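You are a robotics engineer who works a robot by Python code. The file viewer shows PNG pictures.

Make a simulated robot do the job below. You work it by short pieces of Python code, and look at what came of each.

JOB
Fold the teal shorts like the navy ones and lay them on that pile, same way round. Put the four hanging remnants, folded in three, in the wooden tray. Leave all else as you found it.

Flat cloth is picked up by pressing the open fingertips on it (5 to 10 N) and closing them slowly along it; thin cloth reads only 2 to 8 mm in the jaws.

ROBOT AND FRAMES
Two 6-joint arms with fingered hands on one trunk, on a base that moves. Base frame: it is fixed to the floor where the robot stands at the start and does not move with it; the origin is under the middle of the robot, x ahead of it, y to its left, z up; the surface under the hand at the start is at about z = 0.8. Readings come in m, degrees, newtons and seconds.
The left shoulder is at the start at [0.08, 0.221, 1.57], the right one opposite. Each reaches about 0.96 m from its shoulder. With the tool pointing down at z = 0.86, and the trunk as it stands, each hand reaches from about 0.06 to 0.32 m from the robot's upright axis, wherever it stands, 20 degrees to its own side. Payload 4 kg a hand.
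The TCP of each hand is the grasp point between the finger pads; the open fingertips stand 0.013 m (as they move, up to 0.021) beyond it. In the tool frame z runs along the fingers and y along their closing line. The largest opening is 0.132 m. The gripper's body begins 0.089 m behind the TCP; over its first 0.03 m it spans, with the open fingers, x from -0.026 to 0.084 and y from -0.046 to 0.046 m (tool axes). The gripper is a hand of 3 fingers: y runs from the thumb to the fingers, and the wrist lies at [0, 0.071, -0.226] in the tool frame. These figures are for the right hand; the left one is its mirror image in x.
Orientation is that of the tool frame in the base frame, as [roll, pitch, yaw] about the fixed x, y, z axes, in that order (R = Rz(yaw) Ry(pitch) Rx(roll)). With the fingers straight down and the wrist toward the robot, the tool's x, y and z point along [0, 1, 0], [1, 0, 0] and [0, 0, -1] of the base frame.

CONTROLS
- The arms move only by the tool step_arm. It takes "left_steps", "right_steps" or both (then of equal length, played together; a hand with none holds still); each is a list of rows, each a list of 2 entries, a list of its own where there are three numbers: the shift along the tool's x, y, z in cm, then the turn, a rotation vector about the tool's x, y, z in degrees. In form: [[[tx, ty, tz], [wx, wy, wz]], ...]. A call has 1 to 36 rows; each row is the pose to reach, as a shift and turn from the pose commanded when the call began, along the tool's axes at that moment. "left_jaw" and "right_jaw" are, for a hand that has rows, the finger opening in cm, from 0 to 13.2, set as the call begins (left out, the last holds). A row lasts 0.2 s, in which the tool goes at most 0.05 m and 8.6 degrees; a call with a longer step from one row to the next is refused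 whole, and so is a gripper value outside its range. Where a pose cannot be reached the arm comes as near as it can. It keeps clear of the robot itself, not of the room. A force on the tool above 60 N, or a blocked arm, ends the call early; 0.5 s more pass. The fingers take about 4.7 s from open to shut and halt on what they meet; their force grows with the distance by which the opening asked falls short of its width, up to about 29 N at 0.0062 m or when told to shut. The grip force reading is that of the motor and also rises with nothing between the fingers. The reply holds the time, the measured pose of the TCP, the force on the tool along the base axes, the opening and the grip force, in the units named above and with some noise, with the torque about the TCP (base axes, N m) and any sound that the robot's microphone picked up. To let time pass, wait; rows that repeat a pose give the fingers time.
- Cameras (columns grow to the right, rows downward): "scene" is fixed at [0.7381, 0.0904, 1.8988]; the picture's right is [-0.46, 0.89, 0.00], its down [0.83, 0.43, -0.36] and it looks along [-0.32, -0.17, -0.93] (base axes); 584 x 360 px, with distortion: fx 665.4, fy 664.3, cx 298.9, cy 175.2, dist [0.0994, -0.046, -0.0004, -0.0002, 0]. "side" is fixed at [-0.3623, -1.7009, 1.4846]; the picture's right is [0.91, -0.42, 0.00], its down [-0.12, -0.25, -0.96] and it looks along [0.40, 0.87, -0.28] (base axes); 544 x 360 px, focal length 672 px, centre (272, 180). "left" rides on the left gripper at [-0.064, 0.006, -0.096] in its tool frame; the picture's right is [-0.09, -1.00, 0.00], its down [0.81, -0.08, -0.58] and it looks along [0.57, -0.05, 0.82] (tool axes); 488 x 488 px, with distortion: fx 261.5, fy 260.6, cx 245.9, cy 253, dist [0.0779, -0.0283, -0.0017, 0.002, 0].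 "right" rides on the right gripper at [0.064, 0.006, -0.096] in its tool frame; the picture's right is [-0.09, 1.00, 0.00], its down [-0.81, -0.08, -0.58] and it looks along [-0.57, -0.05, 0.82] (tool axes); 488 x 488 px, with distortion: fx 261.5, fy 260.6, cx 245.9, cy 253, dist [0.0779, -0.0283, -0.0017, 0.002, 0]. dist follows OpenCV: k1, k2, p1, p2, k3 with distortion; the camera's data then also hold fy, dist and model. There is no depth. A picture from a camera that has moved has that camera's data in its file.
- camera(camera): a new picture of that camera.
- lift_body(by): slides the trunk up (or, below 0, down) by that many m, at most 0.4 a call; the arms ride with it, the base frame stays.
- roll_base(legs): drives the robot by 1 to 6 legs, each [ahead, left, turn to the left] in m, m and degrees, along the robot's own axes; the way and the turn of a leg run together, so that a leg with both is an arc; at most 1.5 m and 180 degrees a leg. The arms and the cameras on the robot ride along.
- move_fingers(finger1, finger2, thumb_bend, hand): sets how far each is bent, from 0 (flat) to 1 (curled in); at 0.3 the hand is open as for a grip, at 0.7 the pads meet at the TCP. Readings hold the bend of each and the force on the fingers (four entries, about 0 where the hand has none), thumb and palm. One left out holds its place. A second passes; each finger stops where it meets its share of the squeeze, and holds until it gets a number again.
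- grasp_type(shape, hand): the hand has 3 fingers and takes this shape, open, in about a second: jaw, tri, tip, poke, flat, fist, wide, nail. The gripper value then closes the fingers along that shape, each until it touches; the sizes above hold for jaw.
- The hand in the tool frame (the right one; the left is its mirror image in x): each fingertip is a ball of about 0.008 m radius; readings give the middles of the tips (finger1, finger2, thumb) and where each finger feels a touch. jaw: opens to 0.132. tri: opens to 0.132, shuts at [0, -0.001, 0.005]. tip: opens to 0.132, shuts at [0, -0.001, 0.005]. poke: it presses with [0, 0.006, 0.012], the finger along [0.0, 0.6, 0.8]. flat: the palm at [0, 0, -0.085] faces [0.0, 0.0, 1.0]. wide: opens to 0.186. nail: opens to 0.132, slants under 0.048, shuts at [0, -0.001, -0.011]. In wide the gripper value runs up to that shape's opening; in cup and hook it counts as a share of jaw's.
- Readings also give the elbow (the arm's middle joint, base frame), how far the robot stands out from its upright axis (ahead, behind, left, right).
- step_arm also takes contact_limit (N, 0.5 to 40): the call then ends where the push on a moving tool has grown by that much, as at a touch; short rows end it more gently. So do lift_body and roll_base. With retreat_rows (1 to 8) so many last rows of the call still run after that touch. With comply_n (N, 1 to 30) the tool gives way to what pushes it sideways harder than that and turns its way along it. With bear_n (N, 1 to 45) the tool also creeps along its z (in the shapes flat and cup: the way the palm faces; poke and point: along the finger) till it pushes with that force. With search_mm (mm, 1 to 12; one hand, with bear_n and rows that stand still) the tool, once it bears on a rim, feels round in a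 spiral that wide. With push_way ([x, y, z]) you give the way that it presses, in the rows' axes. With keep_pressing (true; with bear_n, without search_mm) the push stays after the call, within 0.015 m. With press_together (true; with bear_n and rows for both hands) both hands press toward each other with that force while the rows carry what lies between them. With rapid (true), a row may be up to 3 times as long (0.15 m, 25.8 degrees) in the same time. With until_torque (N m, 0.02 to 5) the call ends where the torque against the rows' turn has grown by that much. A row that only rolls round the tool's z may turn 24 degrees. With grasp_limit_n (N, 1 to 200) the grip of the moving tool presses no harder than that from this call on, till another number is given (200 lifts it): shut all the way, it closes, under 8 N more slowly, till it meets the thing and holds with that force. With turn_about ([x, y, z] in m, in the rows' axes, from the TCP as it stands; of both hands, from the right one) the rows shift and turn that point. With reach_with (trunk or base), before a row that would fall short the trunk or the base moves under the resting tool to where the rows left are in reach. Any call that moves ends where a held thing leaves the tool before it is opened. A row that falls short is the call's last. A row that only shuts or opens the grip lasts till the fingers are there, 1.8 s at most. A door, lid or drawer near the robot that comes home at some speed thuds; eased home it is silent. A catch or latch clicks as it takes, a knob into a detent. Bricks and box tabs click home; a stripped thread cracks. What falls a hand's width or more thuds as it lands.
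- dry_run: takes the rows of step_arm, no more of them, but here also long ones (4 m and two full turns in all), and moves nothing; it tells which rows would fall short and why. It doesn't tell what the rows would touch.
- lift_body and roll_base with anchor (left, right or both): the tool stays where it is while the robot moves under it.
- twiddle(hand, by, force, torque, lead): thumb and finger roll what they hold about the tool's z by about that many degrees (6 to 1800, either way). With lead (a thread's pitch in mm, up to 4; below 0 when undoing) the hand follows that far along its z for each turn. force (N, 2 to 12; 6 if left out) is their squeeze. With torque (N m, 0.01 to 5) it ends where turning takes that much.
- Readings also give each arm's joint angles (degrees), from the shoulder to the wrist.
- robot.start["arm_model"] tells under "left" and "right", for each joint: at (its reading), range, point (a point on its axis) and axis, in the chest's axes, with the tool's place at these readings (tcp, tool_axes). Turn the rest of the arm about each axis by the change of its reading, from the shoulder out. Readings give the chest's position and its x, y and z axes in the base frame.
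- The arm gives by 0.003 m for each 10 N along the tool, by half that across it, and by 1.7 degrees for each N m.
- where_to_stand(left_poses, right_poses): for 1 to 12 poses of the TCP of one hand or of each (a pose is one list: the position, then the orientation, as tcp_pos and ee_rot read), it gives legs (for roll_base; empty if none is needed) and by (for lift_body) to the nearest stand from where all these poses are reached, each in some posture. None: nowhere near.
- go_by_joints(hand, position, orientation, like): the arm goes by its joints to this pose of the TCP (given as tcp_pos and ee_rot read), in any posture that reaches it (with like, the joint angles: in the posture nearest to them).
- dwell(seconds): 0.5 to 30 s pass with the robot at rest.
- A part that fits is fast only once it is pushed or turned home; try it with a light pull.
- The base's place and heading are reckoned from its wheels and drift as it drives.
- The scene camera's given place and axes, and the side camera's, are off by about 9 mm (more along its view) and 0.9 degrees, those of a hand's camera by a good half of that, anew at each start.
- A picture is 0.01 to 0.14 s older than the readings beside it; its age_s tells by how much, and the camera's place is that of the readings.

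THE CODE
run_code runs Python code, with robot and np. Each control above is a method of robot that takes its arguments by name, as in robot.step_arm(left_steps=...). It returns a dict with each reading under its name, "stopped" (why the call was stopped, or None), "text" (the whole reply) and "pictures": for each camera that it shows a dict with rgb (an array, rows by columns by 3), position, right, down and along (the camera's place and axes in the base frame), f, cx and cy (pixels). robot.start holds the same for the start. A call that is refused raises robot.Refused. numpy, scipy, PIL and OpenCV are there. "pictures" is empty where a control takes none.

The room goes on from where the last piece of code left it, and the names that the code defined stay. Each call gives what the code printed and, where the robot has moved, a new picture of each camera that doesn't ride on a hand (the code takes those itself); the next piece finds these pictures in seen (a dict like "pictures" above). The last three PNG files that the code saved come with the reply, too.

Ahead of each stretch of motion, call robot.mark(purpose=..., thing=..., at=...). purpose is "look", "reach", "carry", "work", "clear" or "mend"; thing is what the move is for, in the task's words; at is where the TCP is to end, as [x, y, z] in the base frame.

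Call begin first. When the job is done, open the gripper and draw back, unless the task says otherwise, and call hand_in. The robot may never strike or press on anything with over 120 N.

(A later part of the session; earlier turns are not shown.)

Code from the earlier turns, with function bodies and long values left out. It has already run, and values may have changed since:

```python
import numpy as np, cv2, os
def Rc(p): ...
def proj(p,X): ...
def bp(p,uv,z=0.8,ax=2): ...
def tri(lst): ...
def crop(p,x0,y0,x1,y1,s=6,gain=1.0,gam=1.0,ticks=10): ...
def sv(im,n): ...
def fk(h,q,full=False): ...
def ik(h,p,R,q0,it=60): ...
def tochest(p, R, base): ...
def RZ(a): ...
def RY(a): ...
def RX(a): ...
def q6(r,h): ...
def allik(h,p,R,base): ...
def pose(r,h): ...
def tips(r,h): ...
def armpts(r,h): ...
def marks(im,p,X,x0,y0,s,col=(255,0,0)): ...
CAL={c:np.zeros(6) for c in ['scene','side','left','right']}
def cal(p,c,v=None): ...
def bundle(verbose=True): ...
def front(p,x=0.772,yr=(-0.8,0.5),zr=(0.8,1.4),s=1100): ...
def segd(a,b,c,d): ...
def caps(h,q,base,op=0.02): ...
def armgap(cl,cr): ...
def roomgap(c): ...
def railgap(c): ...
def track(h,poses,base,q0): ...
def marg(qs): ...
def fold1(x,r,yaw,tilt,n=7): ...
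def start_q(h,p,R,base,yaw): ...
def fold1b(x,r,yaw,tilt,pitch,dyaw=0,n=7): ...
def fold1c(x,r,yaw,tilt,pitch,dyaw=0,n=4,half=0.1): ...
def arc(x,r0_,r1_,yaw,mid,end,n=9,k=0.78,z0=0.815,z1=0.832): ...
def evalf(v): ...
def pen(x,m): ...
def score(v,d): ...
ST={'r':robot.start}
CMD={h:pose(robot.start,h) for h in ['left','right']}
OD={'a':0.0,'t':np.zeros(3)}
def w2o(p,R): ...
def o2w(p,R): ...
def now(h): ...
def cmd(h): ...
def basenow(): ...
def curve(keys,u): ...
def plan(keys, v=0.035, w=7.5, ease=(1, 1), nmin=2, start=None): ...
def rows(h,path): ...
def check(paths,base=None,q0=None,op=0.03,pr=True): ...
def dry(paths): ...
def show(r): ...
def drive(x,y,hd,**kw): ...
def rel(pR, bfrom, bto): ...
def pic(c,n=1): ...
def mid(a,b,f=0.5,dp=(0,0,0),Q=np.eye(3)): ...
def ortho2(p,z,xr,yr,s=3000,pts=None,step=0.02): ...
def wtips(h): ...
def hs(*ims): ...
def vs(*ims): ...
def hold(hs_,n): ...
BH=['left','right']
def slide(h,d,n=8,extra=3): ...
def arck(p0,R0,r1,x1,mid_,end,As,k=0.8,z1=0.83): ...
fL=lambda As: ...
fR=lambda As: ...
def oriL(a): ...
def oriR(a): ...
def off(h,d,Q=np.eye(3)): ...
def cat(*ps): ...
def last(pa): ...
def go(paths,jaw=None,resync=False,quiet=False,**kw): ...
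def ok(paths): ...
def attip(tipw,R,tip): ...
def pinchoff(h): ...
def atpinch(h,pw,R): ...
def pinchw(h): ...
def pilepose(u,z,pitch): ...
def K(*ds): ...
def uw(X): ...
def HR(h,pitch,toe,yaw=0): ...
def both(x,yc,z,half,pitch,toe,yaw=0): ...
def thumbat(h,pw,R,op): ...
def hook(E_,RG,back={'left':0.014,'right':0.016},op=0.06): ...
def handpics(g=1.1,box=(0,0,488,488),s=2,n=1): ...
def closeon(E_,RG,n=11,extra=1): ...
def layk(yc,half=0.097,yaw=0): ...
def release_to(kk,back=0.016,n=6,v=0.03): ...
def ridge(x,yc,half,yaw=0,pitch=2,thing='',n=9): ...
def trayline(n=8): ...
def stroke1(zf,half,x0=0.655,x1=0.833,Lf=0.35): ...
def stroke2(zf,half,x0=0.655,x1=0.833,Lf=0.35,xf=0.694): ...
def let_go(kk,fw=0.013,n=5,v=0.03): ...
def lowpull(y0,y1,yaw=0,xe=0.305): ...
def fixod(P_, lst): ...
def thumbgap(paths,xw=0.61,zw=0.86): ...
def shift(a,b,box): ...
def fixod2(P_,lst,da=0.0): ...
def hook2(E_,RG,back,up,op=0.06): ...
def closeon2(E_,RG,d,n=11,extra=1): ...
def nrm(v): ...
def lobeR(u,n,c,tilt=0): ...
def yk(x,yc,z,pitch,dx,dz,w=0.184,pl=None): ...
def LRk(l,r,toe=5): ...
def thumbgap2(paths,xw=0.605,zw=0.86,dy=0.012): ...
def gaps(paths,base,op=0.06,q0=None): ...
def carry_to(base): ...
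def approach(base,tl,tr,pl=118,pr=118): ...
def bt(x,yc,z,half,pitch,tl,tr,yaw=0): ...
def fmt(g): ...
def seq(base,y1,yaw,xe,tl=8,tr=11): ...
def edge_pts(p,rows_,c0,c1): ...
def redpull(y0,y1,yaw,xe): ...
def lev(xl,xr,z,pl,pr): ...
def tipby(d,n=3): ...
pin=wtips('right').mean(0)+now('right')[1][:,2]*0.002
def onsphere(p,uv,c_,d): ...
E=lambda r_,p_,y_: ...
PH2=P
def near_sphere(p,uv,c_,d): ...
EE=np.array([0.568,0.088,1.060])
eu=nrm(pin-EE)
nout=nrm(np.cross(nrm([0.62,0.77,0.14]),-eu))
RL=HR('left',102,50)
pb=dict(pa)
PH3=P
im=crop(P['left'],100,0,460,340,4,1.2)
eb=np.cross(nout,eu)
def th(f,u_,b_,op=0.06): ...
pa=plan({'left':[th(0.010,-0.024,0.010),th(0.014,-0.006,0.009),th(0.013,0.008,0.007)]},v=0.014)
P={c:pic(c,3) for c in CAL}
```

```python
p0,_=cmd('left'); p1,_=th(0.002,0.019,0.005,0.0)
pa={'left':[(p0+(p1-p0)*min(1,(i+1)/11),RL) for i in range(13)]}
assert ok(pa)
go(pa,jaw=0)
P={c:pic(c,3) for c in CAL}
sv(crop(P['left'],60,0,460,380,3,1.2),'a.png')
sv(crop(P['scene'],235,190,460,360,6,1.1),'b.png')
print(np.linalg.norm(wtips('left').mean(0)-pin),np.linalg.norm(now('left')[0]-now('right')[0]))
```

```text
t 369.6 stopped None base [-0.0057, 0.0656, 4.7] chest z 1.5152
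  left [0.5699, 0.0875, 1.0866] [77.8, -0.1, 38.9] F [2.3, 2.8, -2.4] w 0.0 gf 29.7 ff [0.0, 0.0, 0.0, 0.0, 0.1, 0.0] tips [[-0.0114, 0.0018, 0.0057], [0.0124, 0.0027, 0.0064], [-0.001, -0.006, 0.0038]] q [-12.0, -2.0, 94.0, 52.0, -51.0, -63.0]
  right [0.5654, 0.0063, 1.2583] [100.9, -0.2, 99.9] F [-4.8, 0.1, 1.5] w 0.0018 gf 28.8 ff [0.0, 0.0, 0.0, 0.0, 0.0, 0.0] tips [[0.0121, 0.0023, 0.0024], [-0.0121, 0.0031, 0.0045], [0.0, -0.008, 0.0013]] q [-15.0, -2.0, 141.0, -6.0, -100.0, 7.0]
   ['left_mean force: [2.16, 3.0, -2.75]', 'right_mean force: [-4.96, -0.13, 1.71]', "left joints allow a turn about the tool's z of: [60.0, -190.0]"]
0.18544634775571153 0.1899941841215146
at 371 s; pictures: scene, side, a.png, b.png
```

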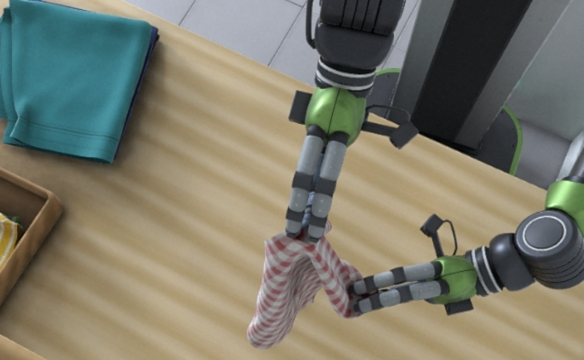

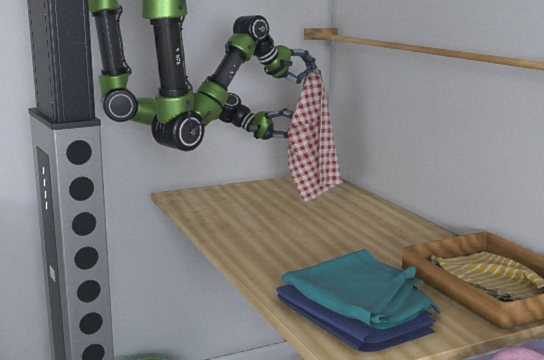

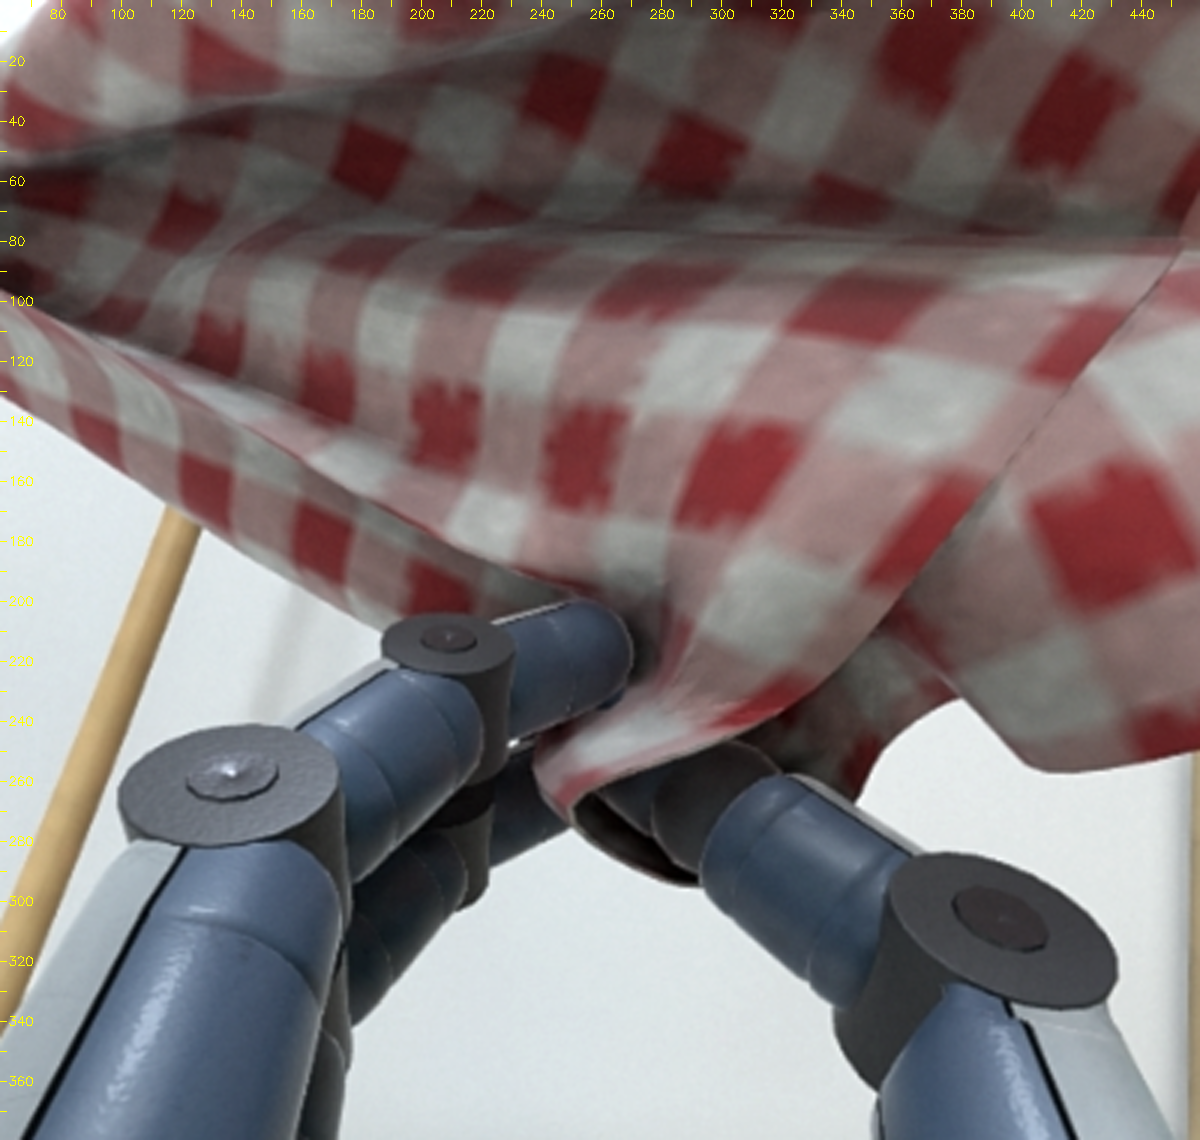

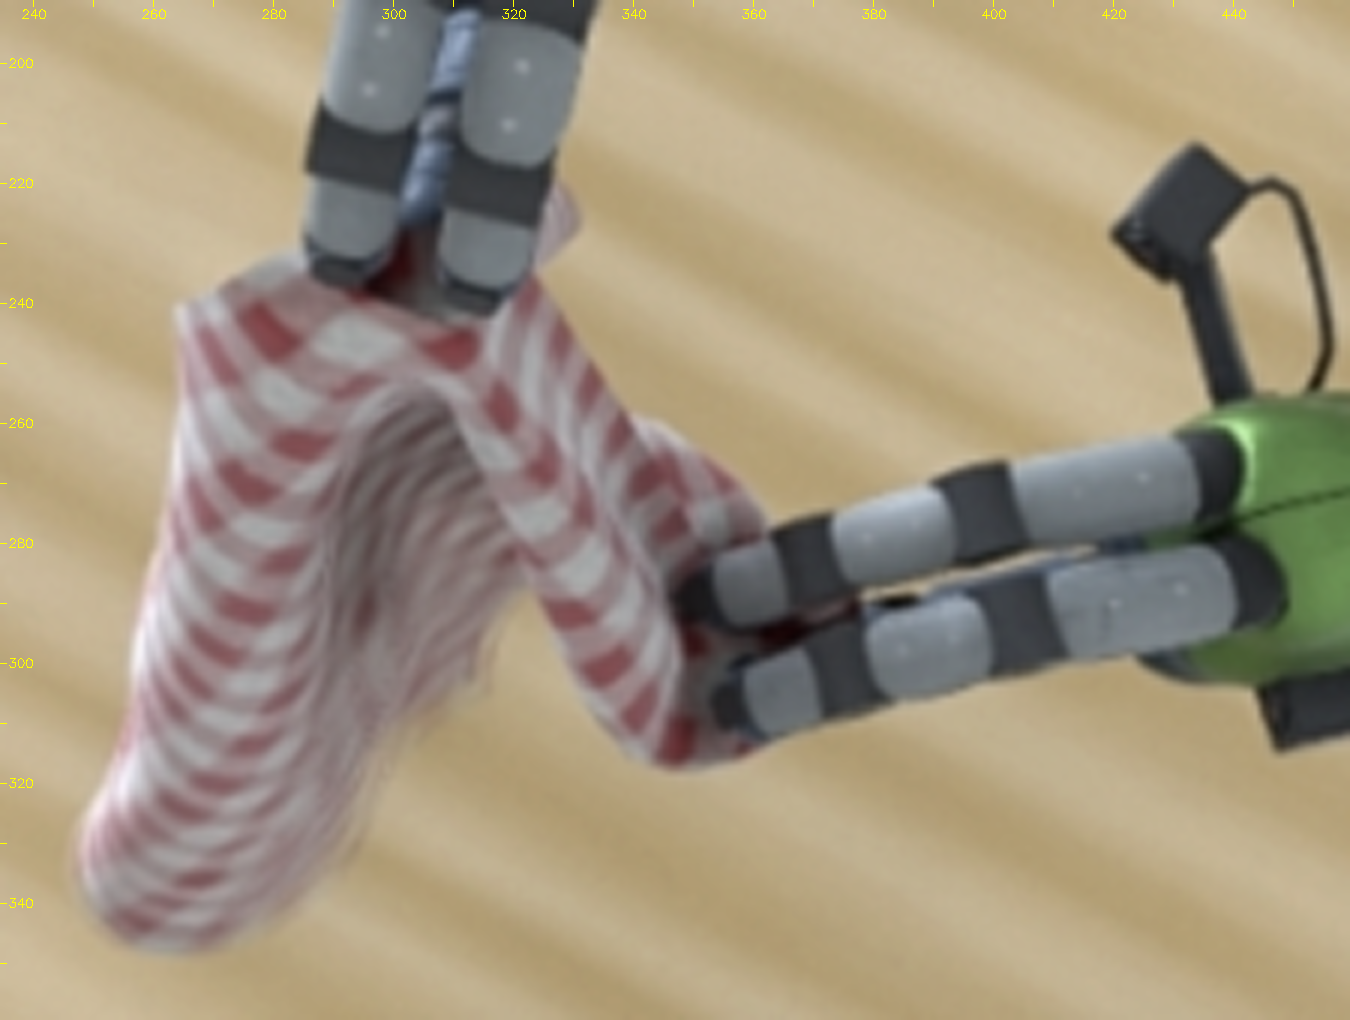

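```python
pr_=cmd('right')[0]; n6=RZ(6)@np.array([0,1,0.]); f6=RZ(6)@np.array([1,0,0.])
def sw(a,d,fw,pt,toe): return (pr_+d*(n6*np.sin(np.radians(a))-np.array([0,0,np.cos(np.radians(a))]))+f6*fw,HR('left',pt,toe,6))
pa=plan({'left':[sw(45,0.187,0.011,98,57),sw(68,0.187,0.009,92,59),sw(90,0.189,0.008,86,60)]},v=0.024)
pb=dict(pa); pb['right']=[cmd('right')]*len(pa['left'])
print(fmt(gaps(pb,basenow(),0.0)[0]),[round(float(np.linalg.norm(p_-pr_)),4) for p_,_ in pa['left']])
assert ok(pa)
robot.mark(purpose='mend',thing='red remnant',at=last(pa)['left'][0].round(3).tolist())
go(pa)
P=handpics(n=3)
sv(hs(crop(P['side'],240,30,360,220,5,1.15),crop(P['scene'],270,190,530,360,4,1.1)),'b.png')
```

```text
{'err': 0.0001, 'wall': 0.024, 'arm': 0.136, 'marg': [12, 7], 'q5': [53, 100], 'elb': [94, 140], 'dq': [6, 0]} [0.1899, 0.1891, 0.1879, 0.1871, 0.187, 0.1874, 0.1871, 0.187, 0.188, 0.1889, 0.1892]
t 373.7 stopped None base [-0.0057, 0.0656, 4.7] chest z 1.5152
  left [0.5531, 0.1956, 1.258] [93.7, -0.1, 34.5] F [2.8, 3.0, -2.7] w 0.0 gf 29.0 ff [0.0, 0.0, 0.0, 0.0, 0.0, 0.0] tips [[-0.0124, 0.0009, 0.0057], [0.0124, 0.0027, 0.0064], [-0.001, -0.006, 0.0038]] q [4.0, 8.0, 122.0, 42.0, -102.0, -45.0]
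  right [0.5653, 0.0065, 1.2585] [100.9, -0.2, 99.9] F [-5.0, 0.1, 2.2] w 0.002 gf 29.5 ff [0.0, 0.0, 0.0, 0.0, 0.0, 0.0] tips [[0.0121, 0.0023, 0.0024], [-0.0121, 0.0031, 0.0045], [0.0, -0.008, 0.0013]] q [-15.0, -2.0, 141.0, -6.0, -100.0, 7.0]
   ["left joints allow a turn about the tool's z of: [110.0, -230.0]"]
at 375 s; pictures: scene, side, a.png, b.png
```

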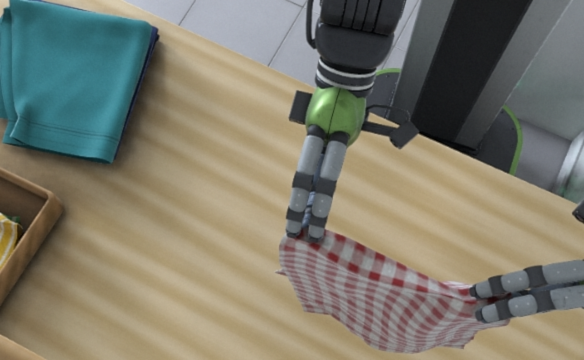

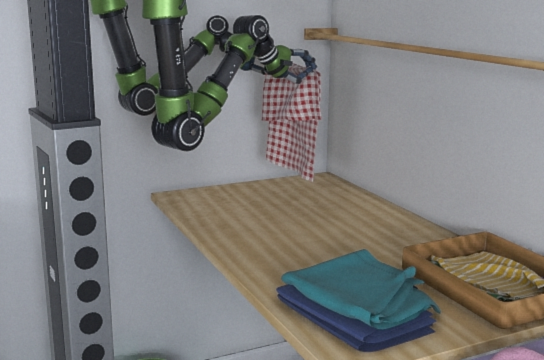

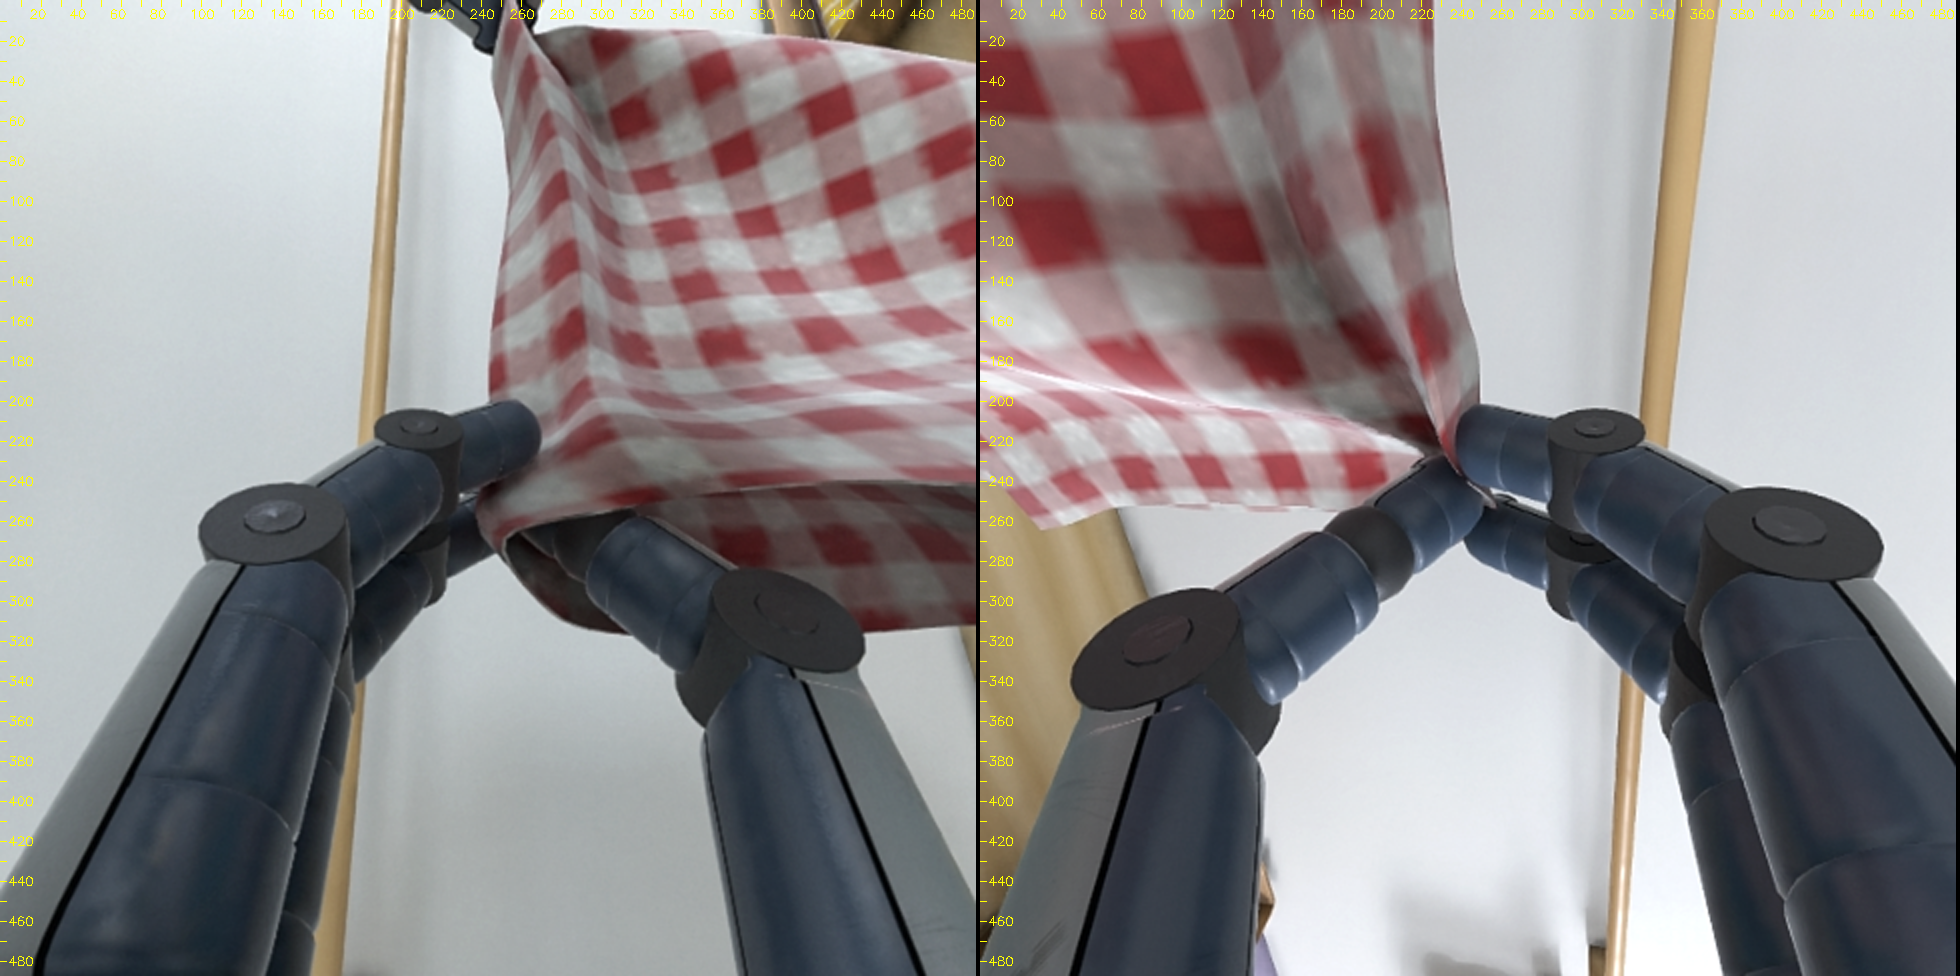

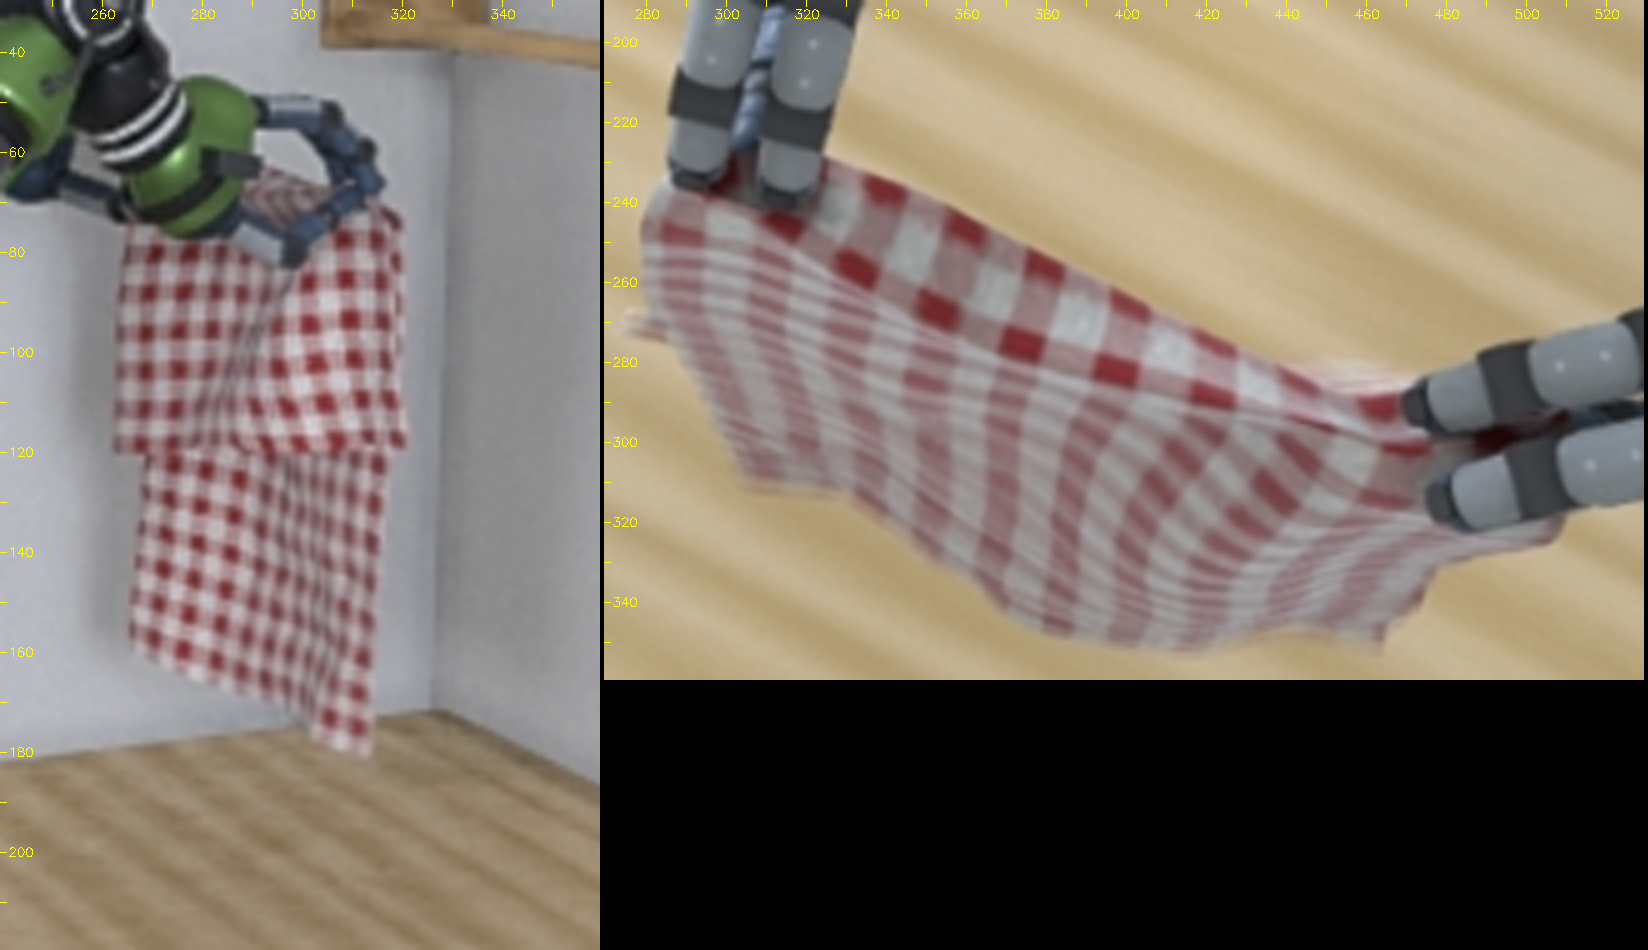

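```python
P={c:pic(c,4) for c in CAL}; PH4=P
sv(crop(P['side'],250,55,335,195,9,1.15),'a.png'); sv(crop(P['scene'],260,210,530,360,7,1.1),'b.png')
S=P['scene']; D=P['side']
print('Br',tri([(D,(313.5,181)),(S,(276,270))]))
print('Bl',tri([(D,(265.5,160)),(S,(463,352))]))
print('Ar',tri([(D,(320.5,119.3)),(P['right'],(31,264))]))
for y_ in (0.20,0.21,0.22): print('Al',bp(D,[(262.5,120.5)],y_,1).round(3), 'Bl',bp(D,[(265.5,160)],y_,1).round(3))
for y_ in (-0.02,-0.01,0.0): print('Br',bp(D,[(313.5,181)],y_,1).round(3))
```

```text
Br (array([ 0.55819621, -0.04448965,  0.92956148]), [0.0005, 0.0005])
Bl (array([0.53878317, 0.24430867, 0.92675462]), [0.002, 0.002])
Ar (array([ 0.59068803, -0.02122704,  1.10669288]), [0.0002, 0.0002])
Al [[0.506 0.2   1.07 ]] Bl [[0.516 0.2   0.94 ]]
Al [[0.51  0.21  1.068]] Bl [[0.521 0.21  0.937]]
Al [[0.515 0.22  1.066]] Bl [[0.525 0.22  0.934]]
Br [[ 0.572 -0.02   0.921]]
Br [[ 0.578 -0.01   0.918]]
Br [[ 0.584 -0.     0.915]]
at 375 s; pictures: a.png, b.png
```

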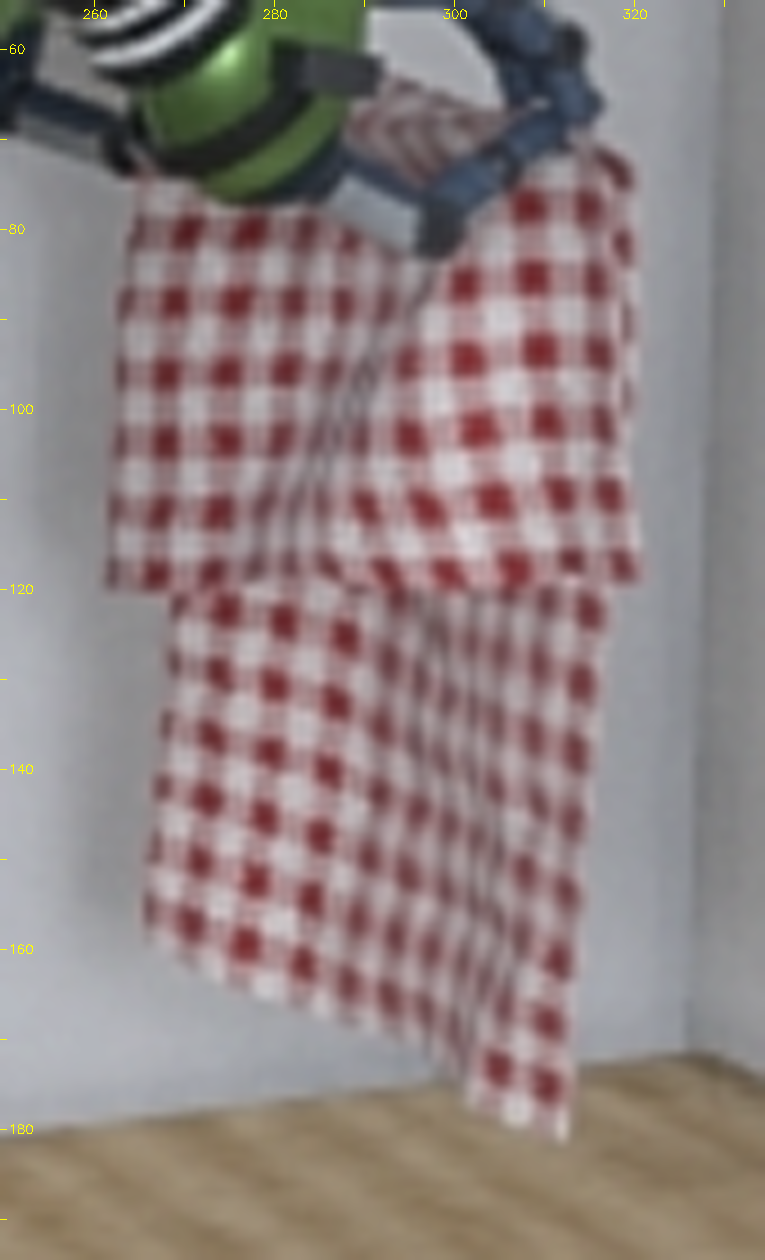

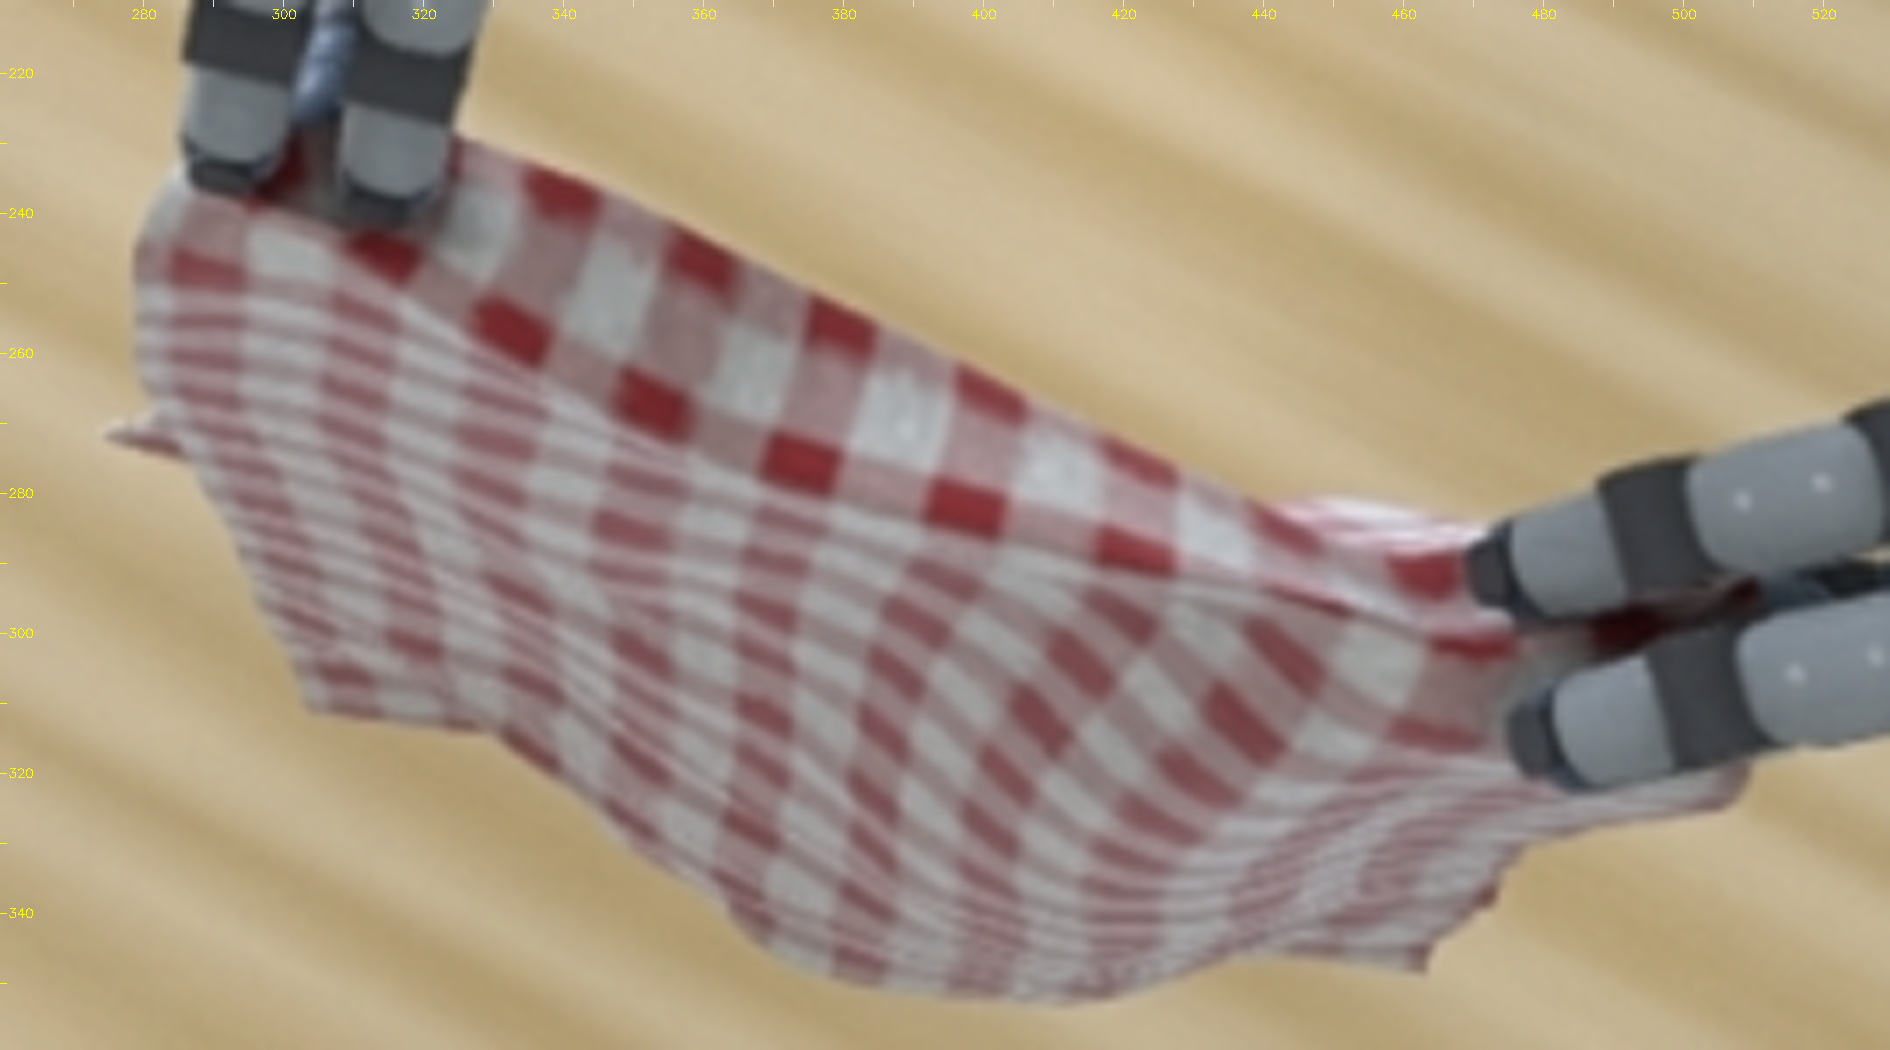

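```python
print('Br',tri([(D,(313.5,181)),(S,(304,311))]))
robot.mark(purpose='carry',thing='red remnant',at=[0.645,-0.587,1.258])
drive(0.081,-0.552,0)
P=handpics(n=3)
sv(hs(crop(P['side'],380,60,544,340,4,1.15),crop(P['scene'],0,100,200,360,4,1.1)),'b.png')
for h in BH: print(h,proj(P['side'],wtips(h)).round(1).tolist(),proj(P['scene'],wtips(h)).round(1).tolist())
```

```text
Br (array([0.59094137, 0.01721851, 0.90925445]), [0.0019, 0.0019])
t 378.7 stopped None base [0.0617, -0.5632, -1.7] chest z 1.5152
  left [0.647, -0.4881, 1.2583] [93.9, 0.0, 28.2] F [2.9, 2.1, -2.7] w 0.0 gf 29.1 ff [0.1, 0.0, 0.1, 0.0, 0.0, 0.1] tips [[-0.012, 0.0013, 0.0052], [0.0124, 0.0027, 0.0064], [-0.001, -0.006, 0.0038]] q [4.0, 8.0, 123.0, 42.0, -103.0, -44.0]
  right [0.6383, -0.6772, 1.2588] [100.9, -0.1, 93.5] F [-4.6, 0.2, 2.2] w 0.002 gf 29.3 ff [0.0, 0.0, 0.0, 0.0, 0.0, 0.1] tips [[0.0123, 0.0018, 0.0032], [-0.0121, 0.0031, 0.0045], [0.0, -0.008, 0.0013]] q [-15.0, -2.0, 141.0, -6.0, -100.0, 7.0]
left [[443.9, 88.3], [448.5, 86.5], [444.7, 90.8]] [[-154.1, 78.1], [-160.8, 98.2], [-149.8, 90.6]]
right [[497.2, 98.9], [507.2, 100.1], [500.2, 104.4]] [[-281.8, 16.2], [-302.6, 9.3], [-282.1, 14.7]]
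at 380 s; pictures: scene, side, a.png, b.png
```

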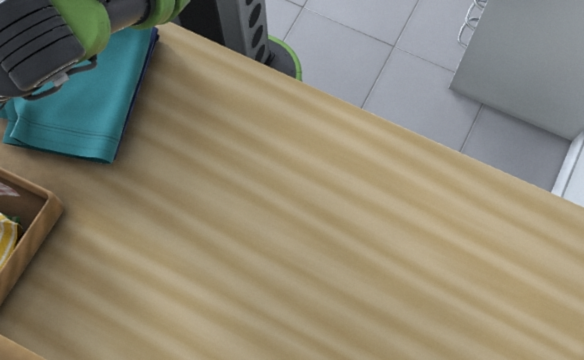

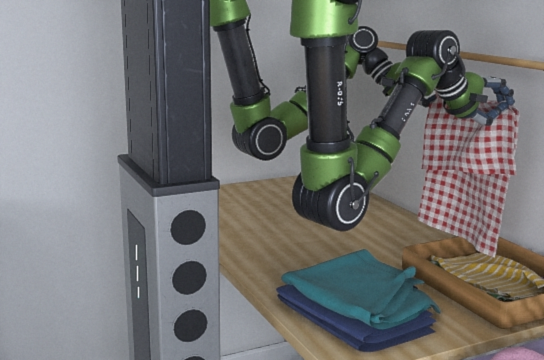

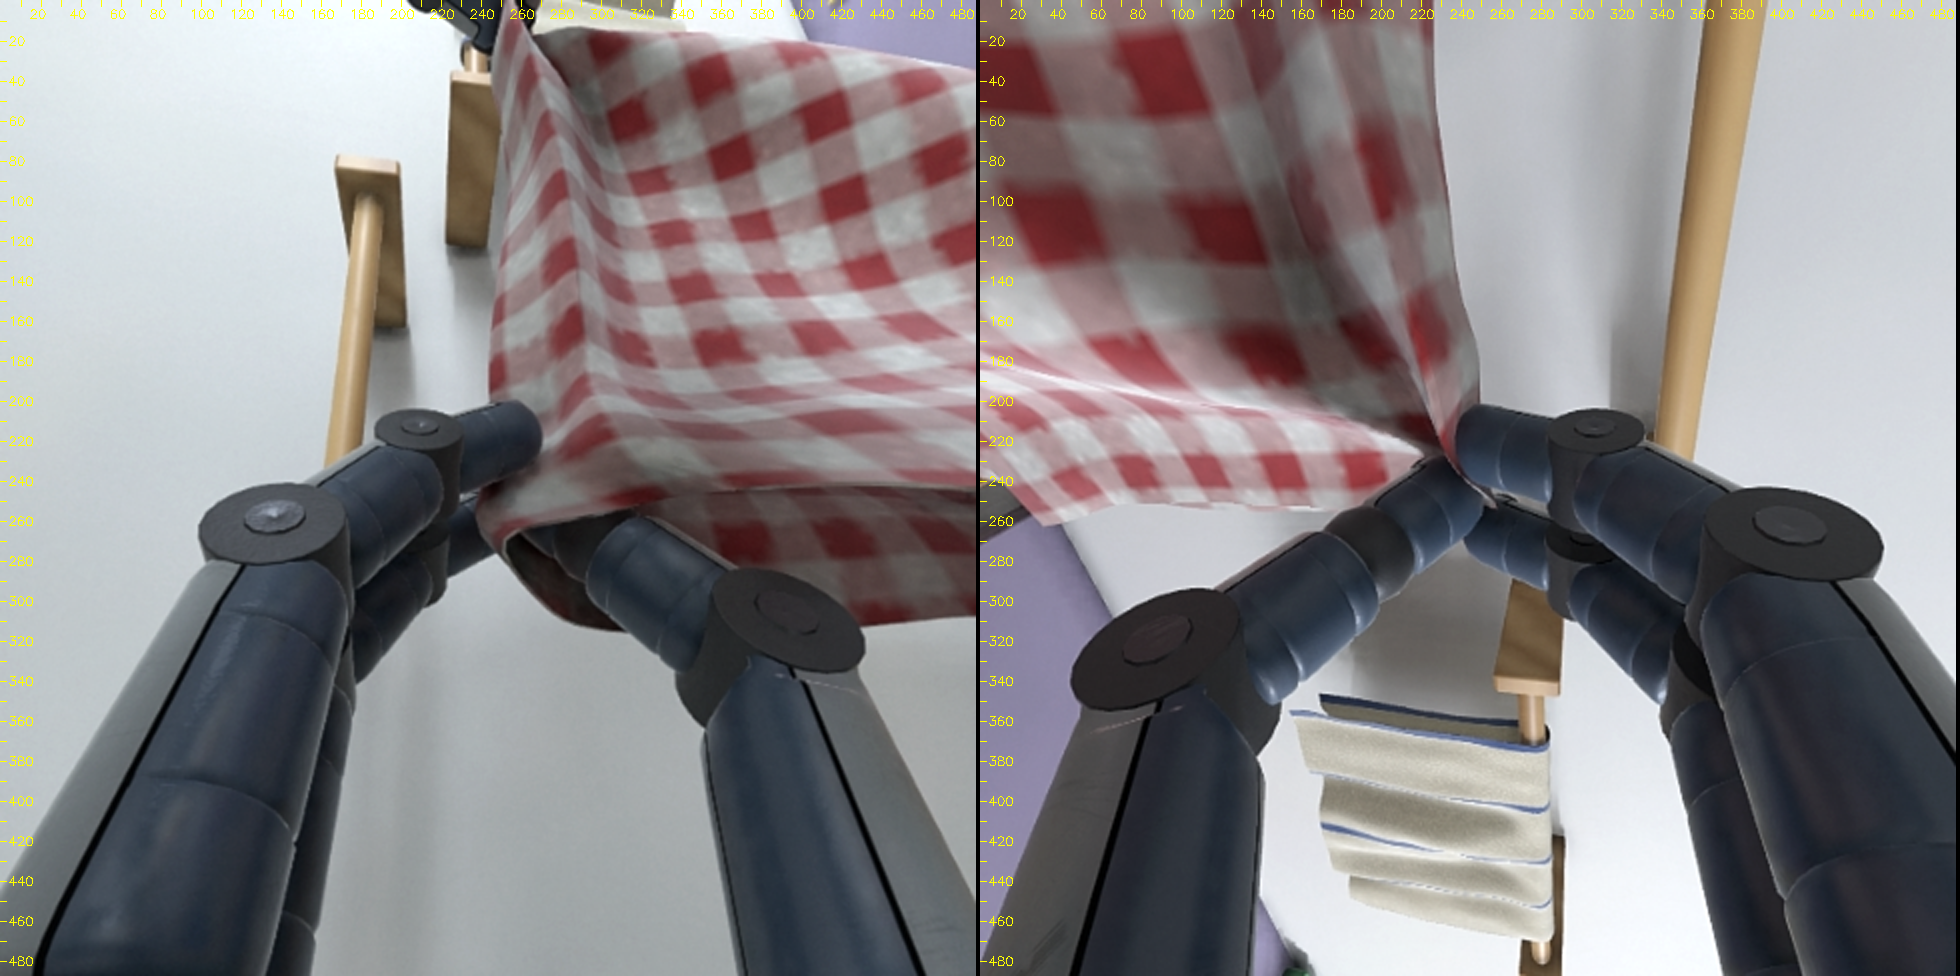

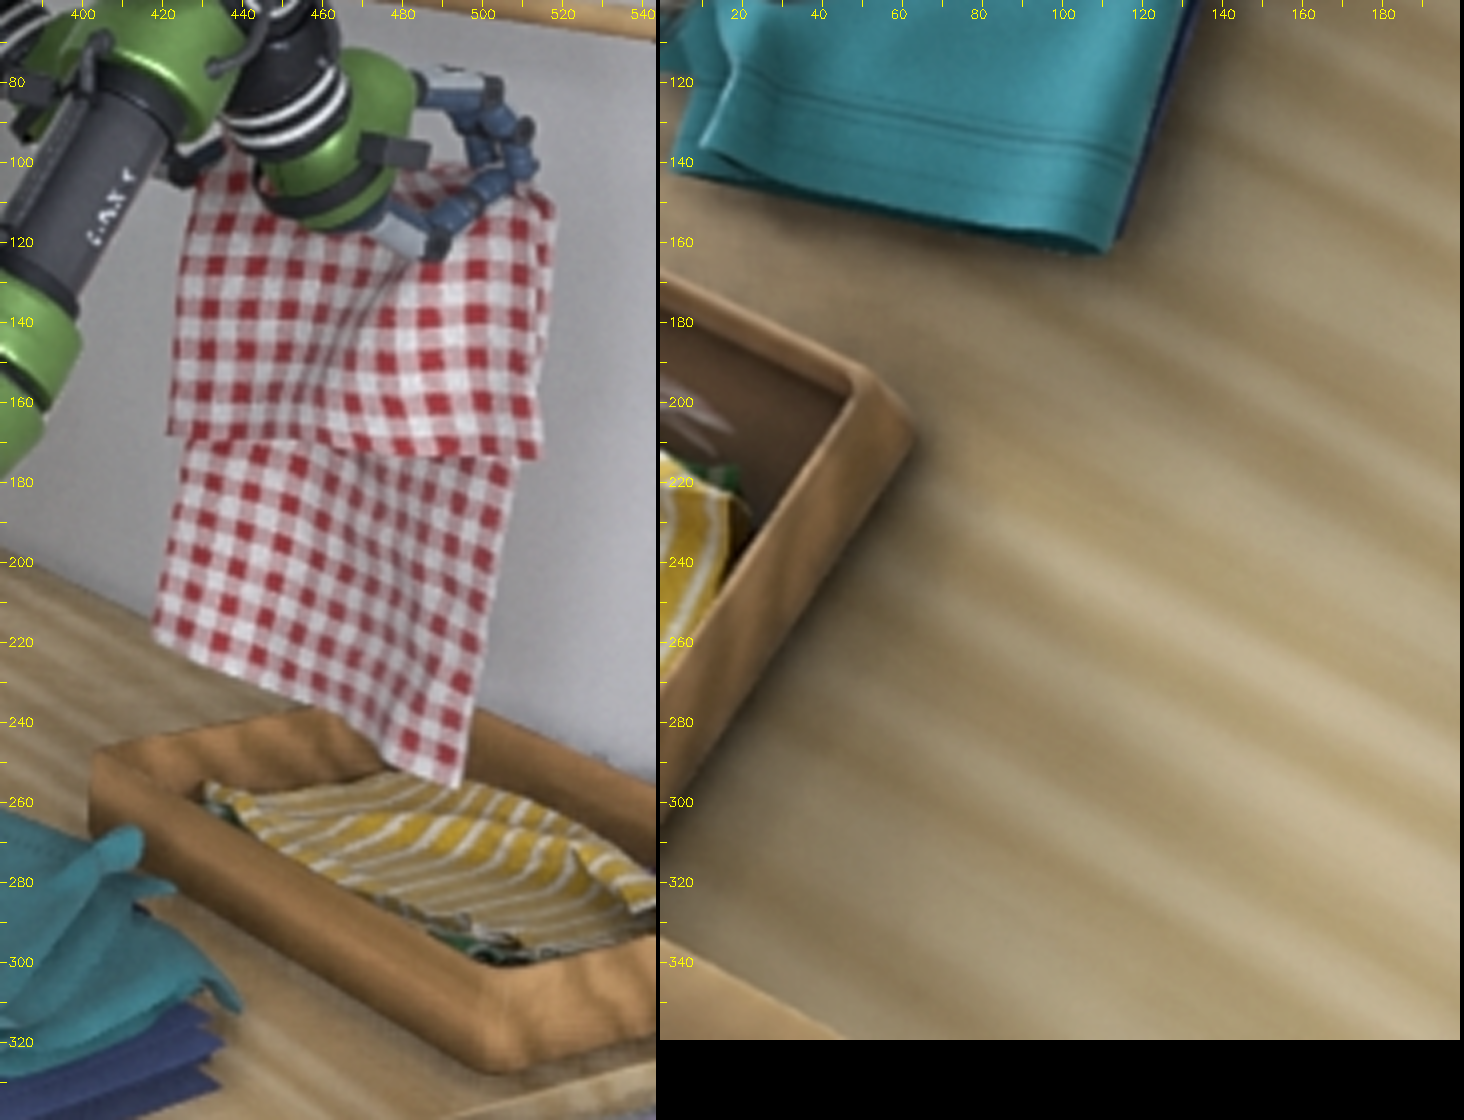

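```python
P={c:pic(c,5) for c in CAL}; PH5=P
im=crop(P['side'],470,65,530,130,14,1.15); marks(im,P['side'],wtips('right'),470,65,14)
im0=crop(PH4['side'],280,40,340,105,14,1.15)
OD0=dict(a=OD['a'],t=OD['t'].copy())
marks(im0,PH4['side'],np.array([[0.5653,0.0065,1.2585]])+np.array([[0.0121,0.0023,0.0024],[-0.0121,0.0031,0.0045],[0.0,-0.008,0.0013]])@(RZ(1.3)@E(100.9,-0.2,99.9)).T,280,40,14)
sv(hs(im,im0),'a.png')
sv(hs(crop(P['side'],400,130,530,270,7,1.15),crop(P['scene'],0,160,70,250,10,1.3)),'b.png')
```

```text
at 380 s; pictures: a.png, b.png
```

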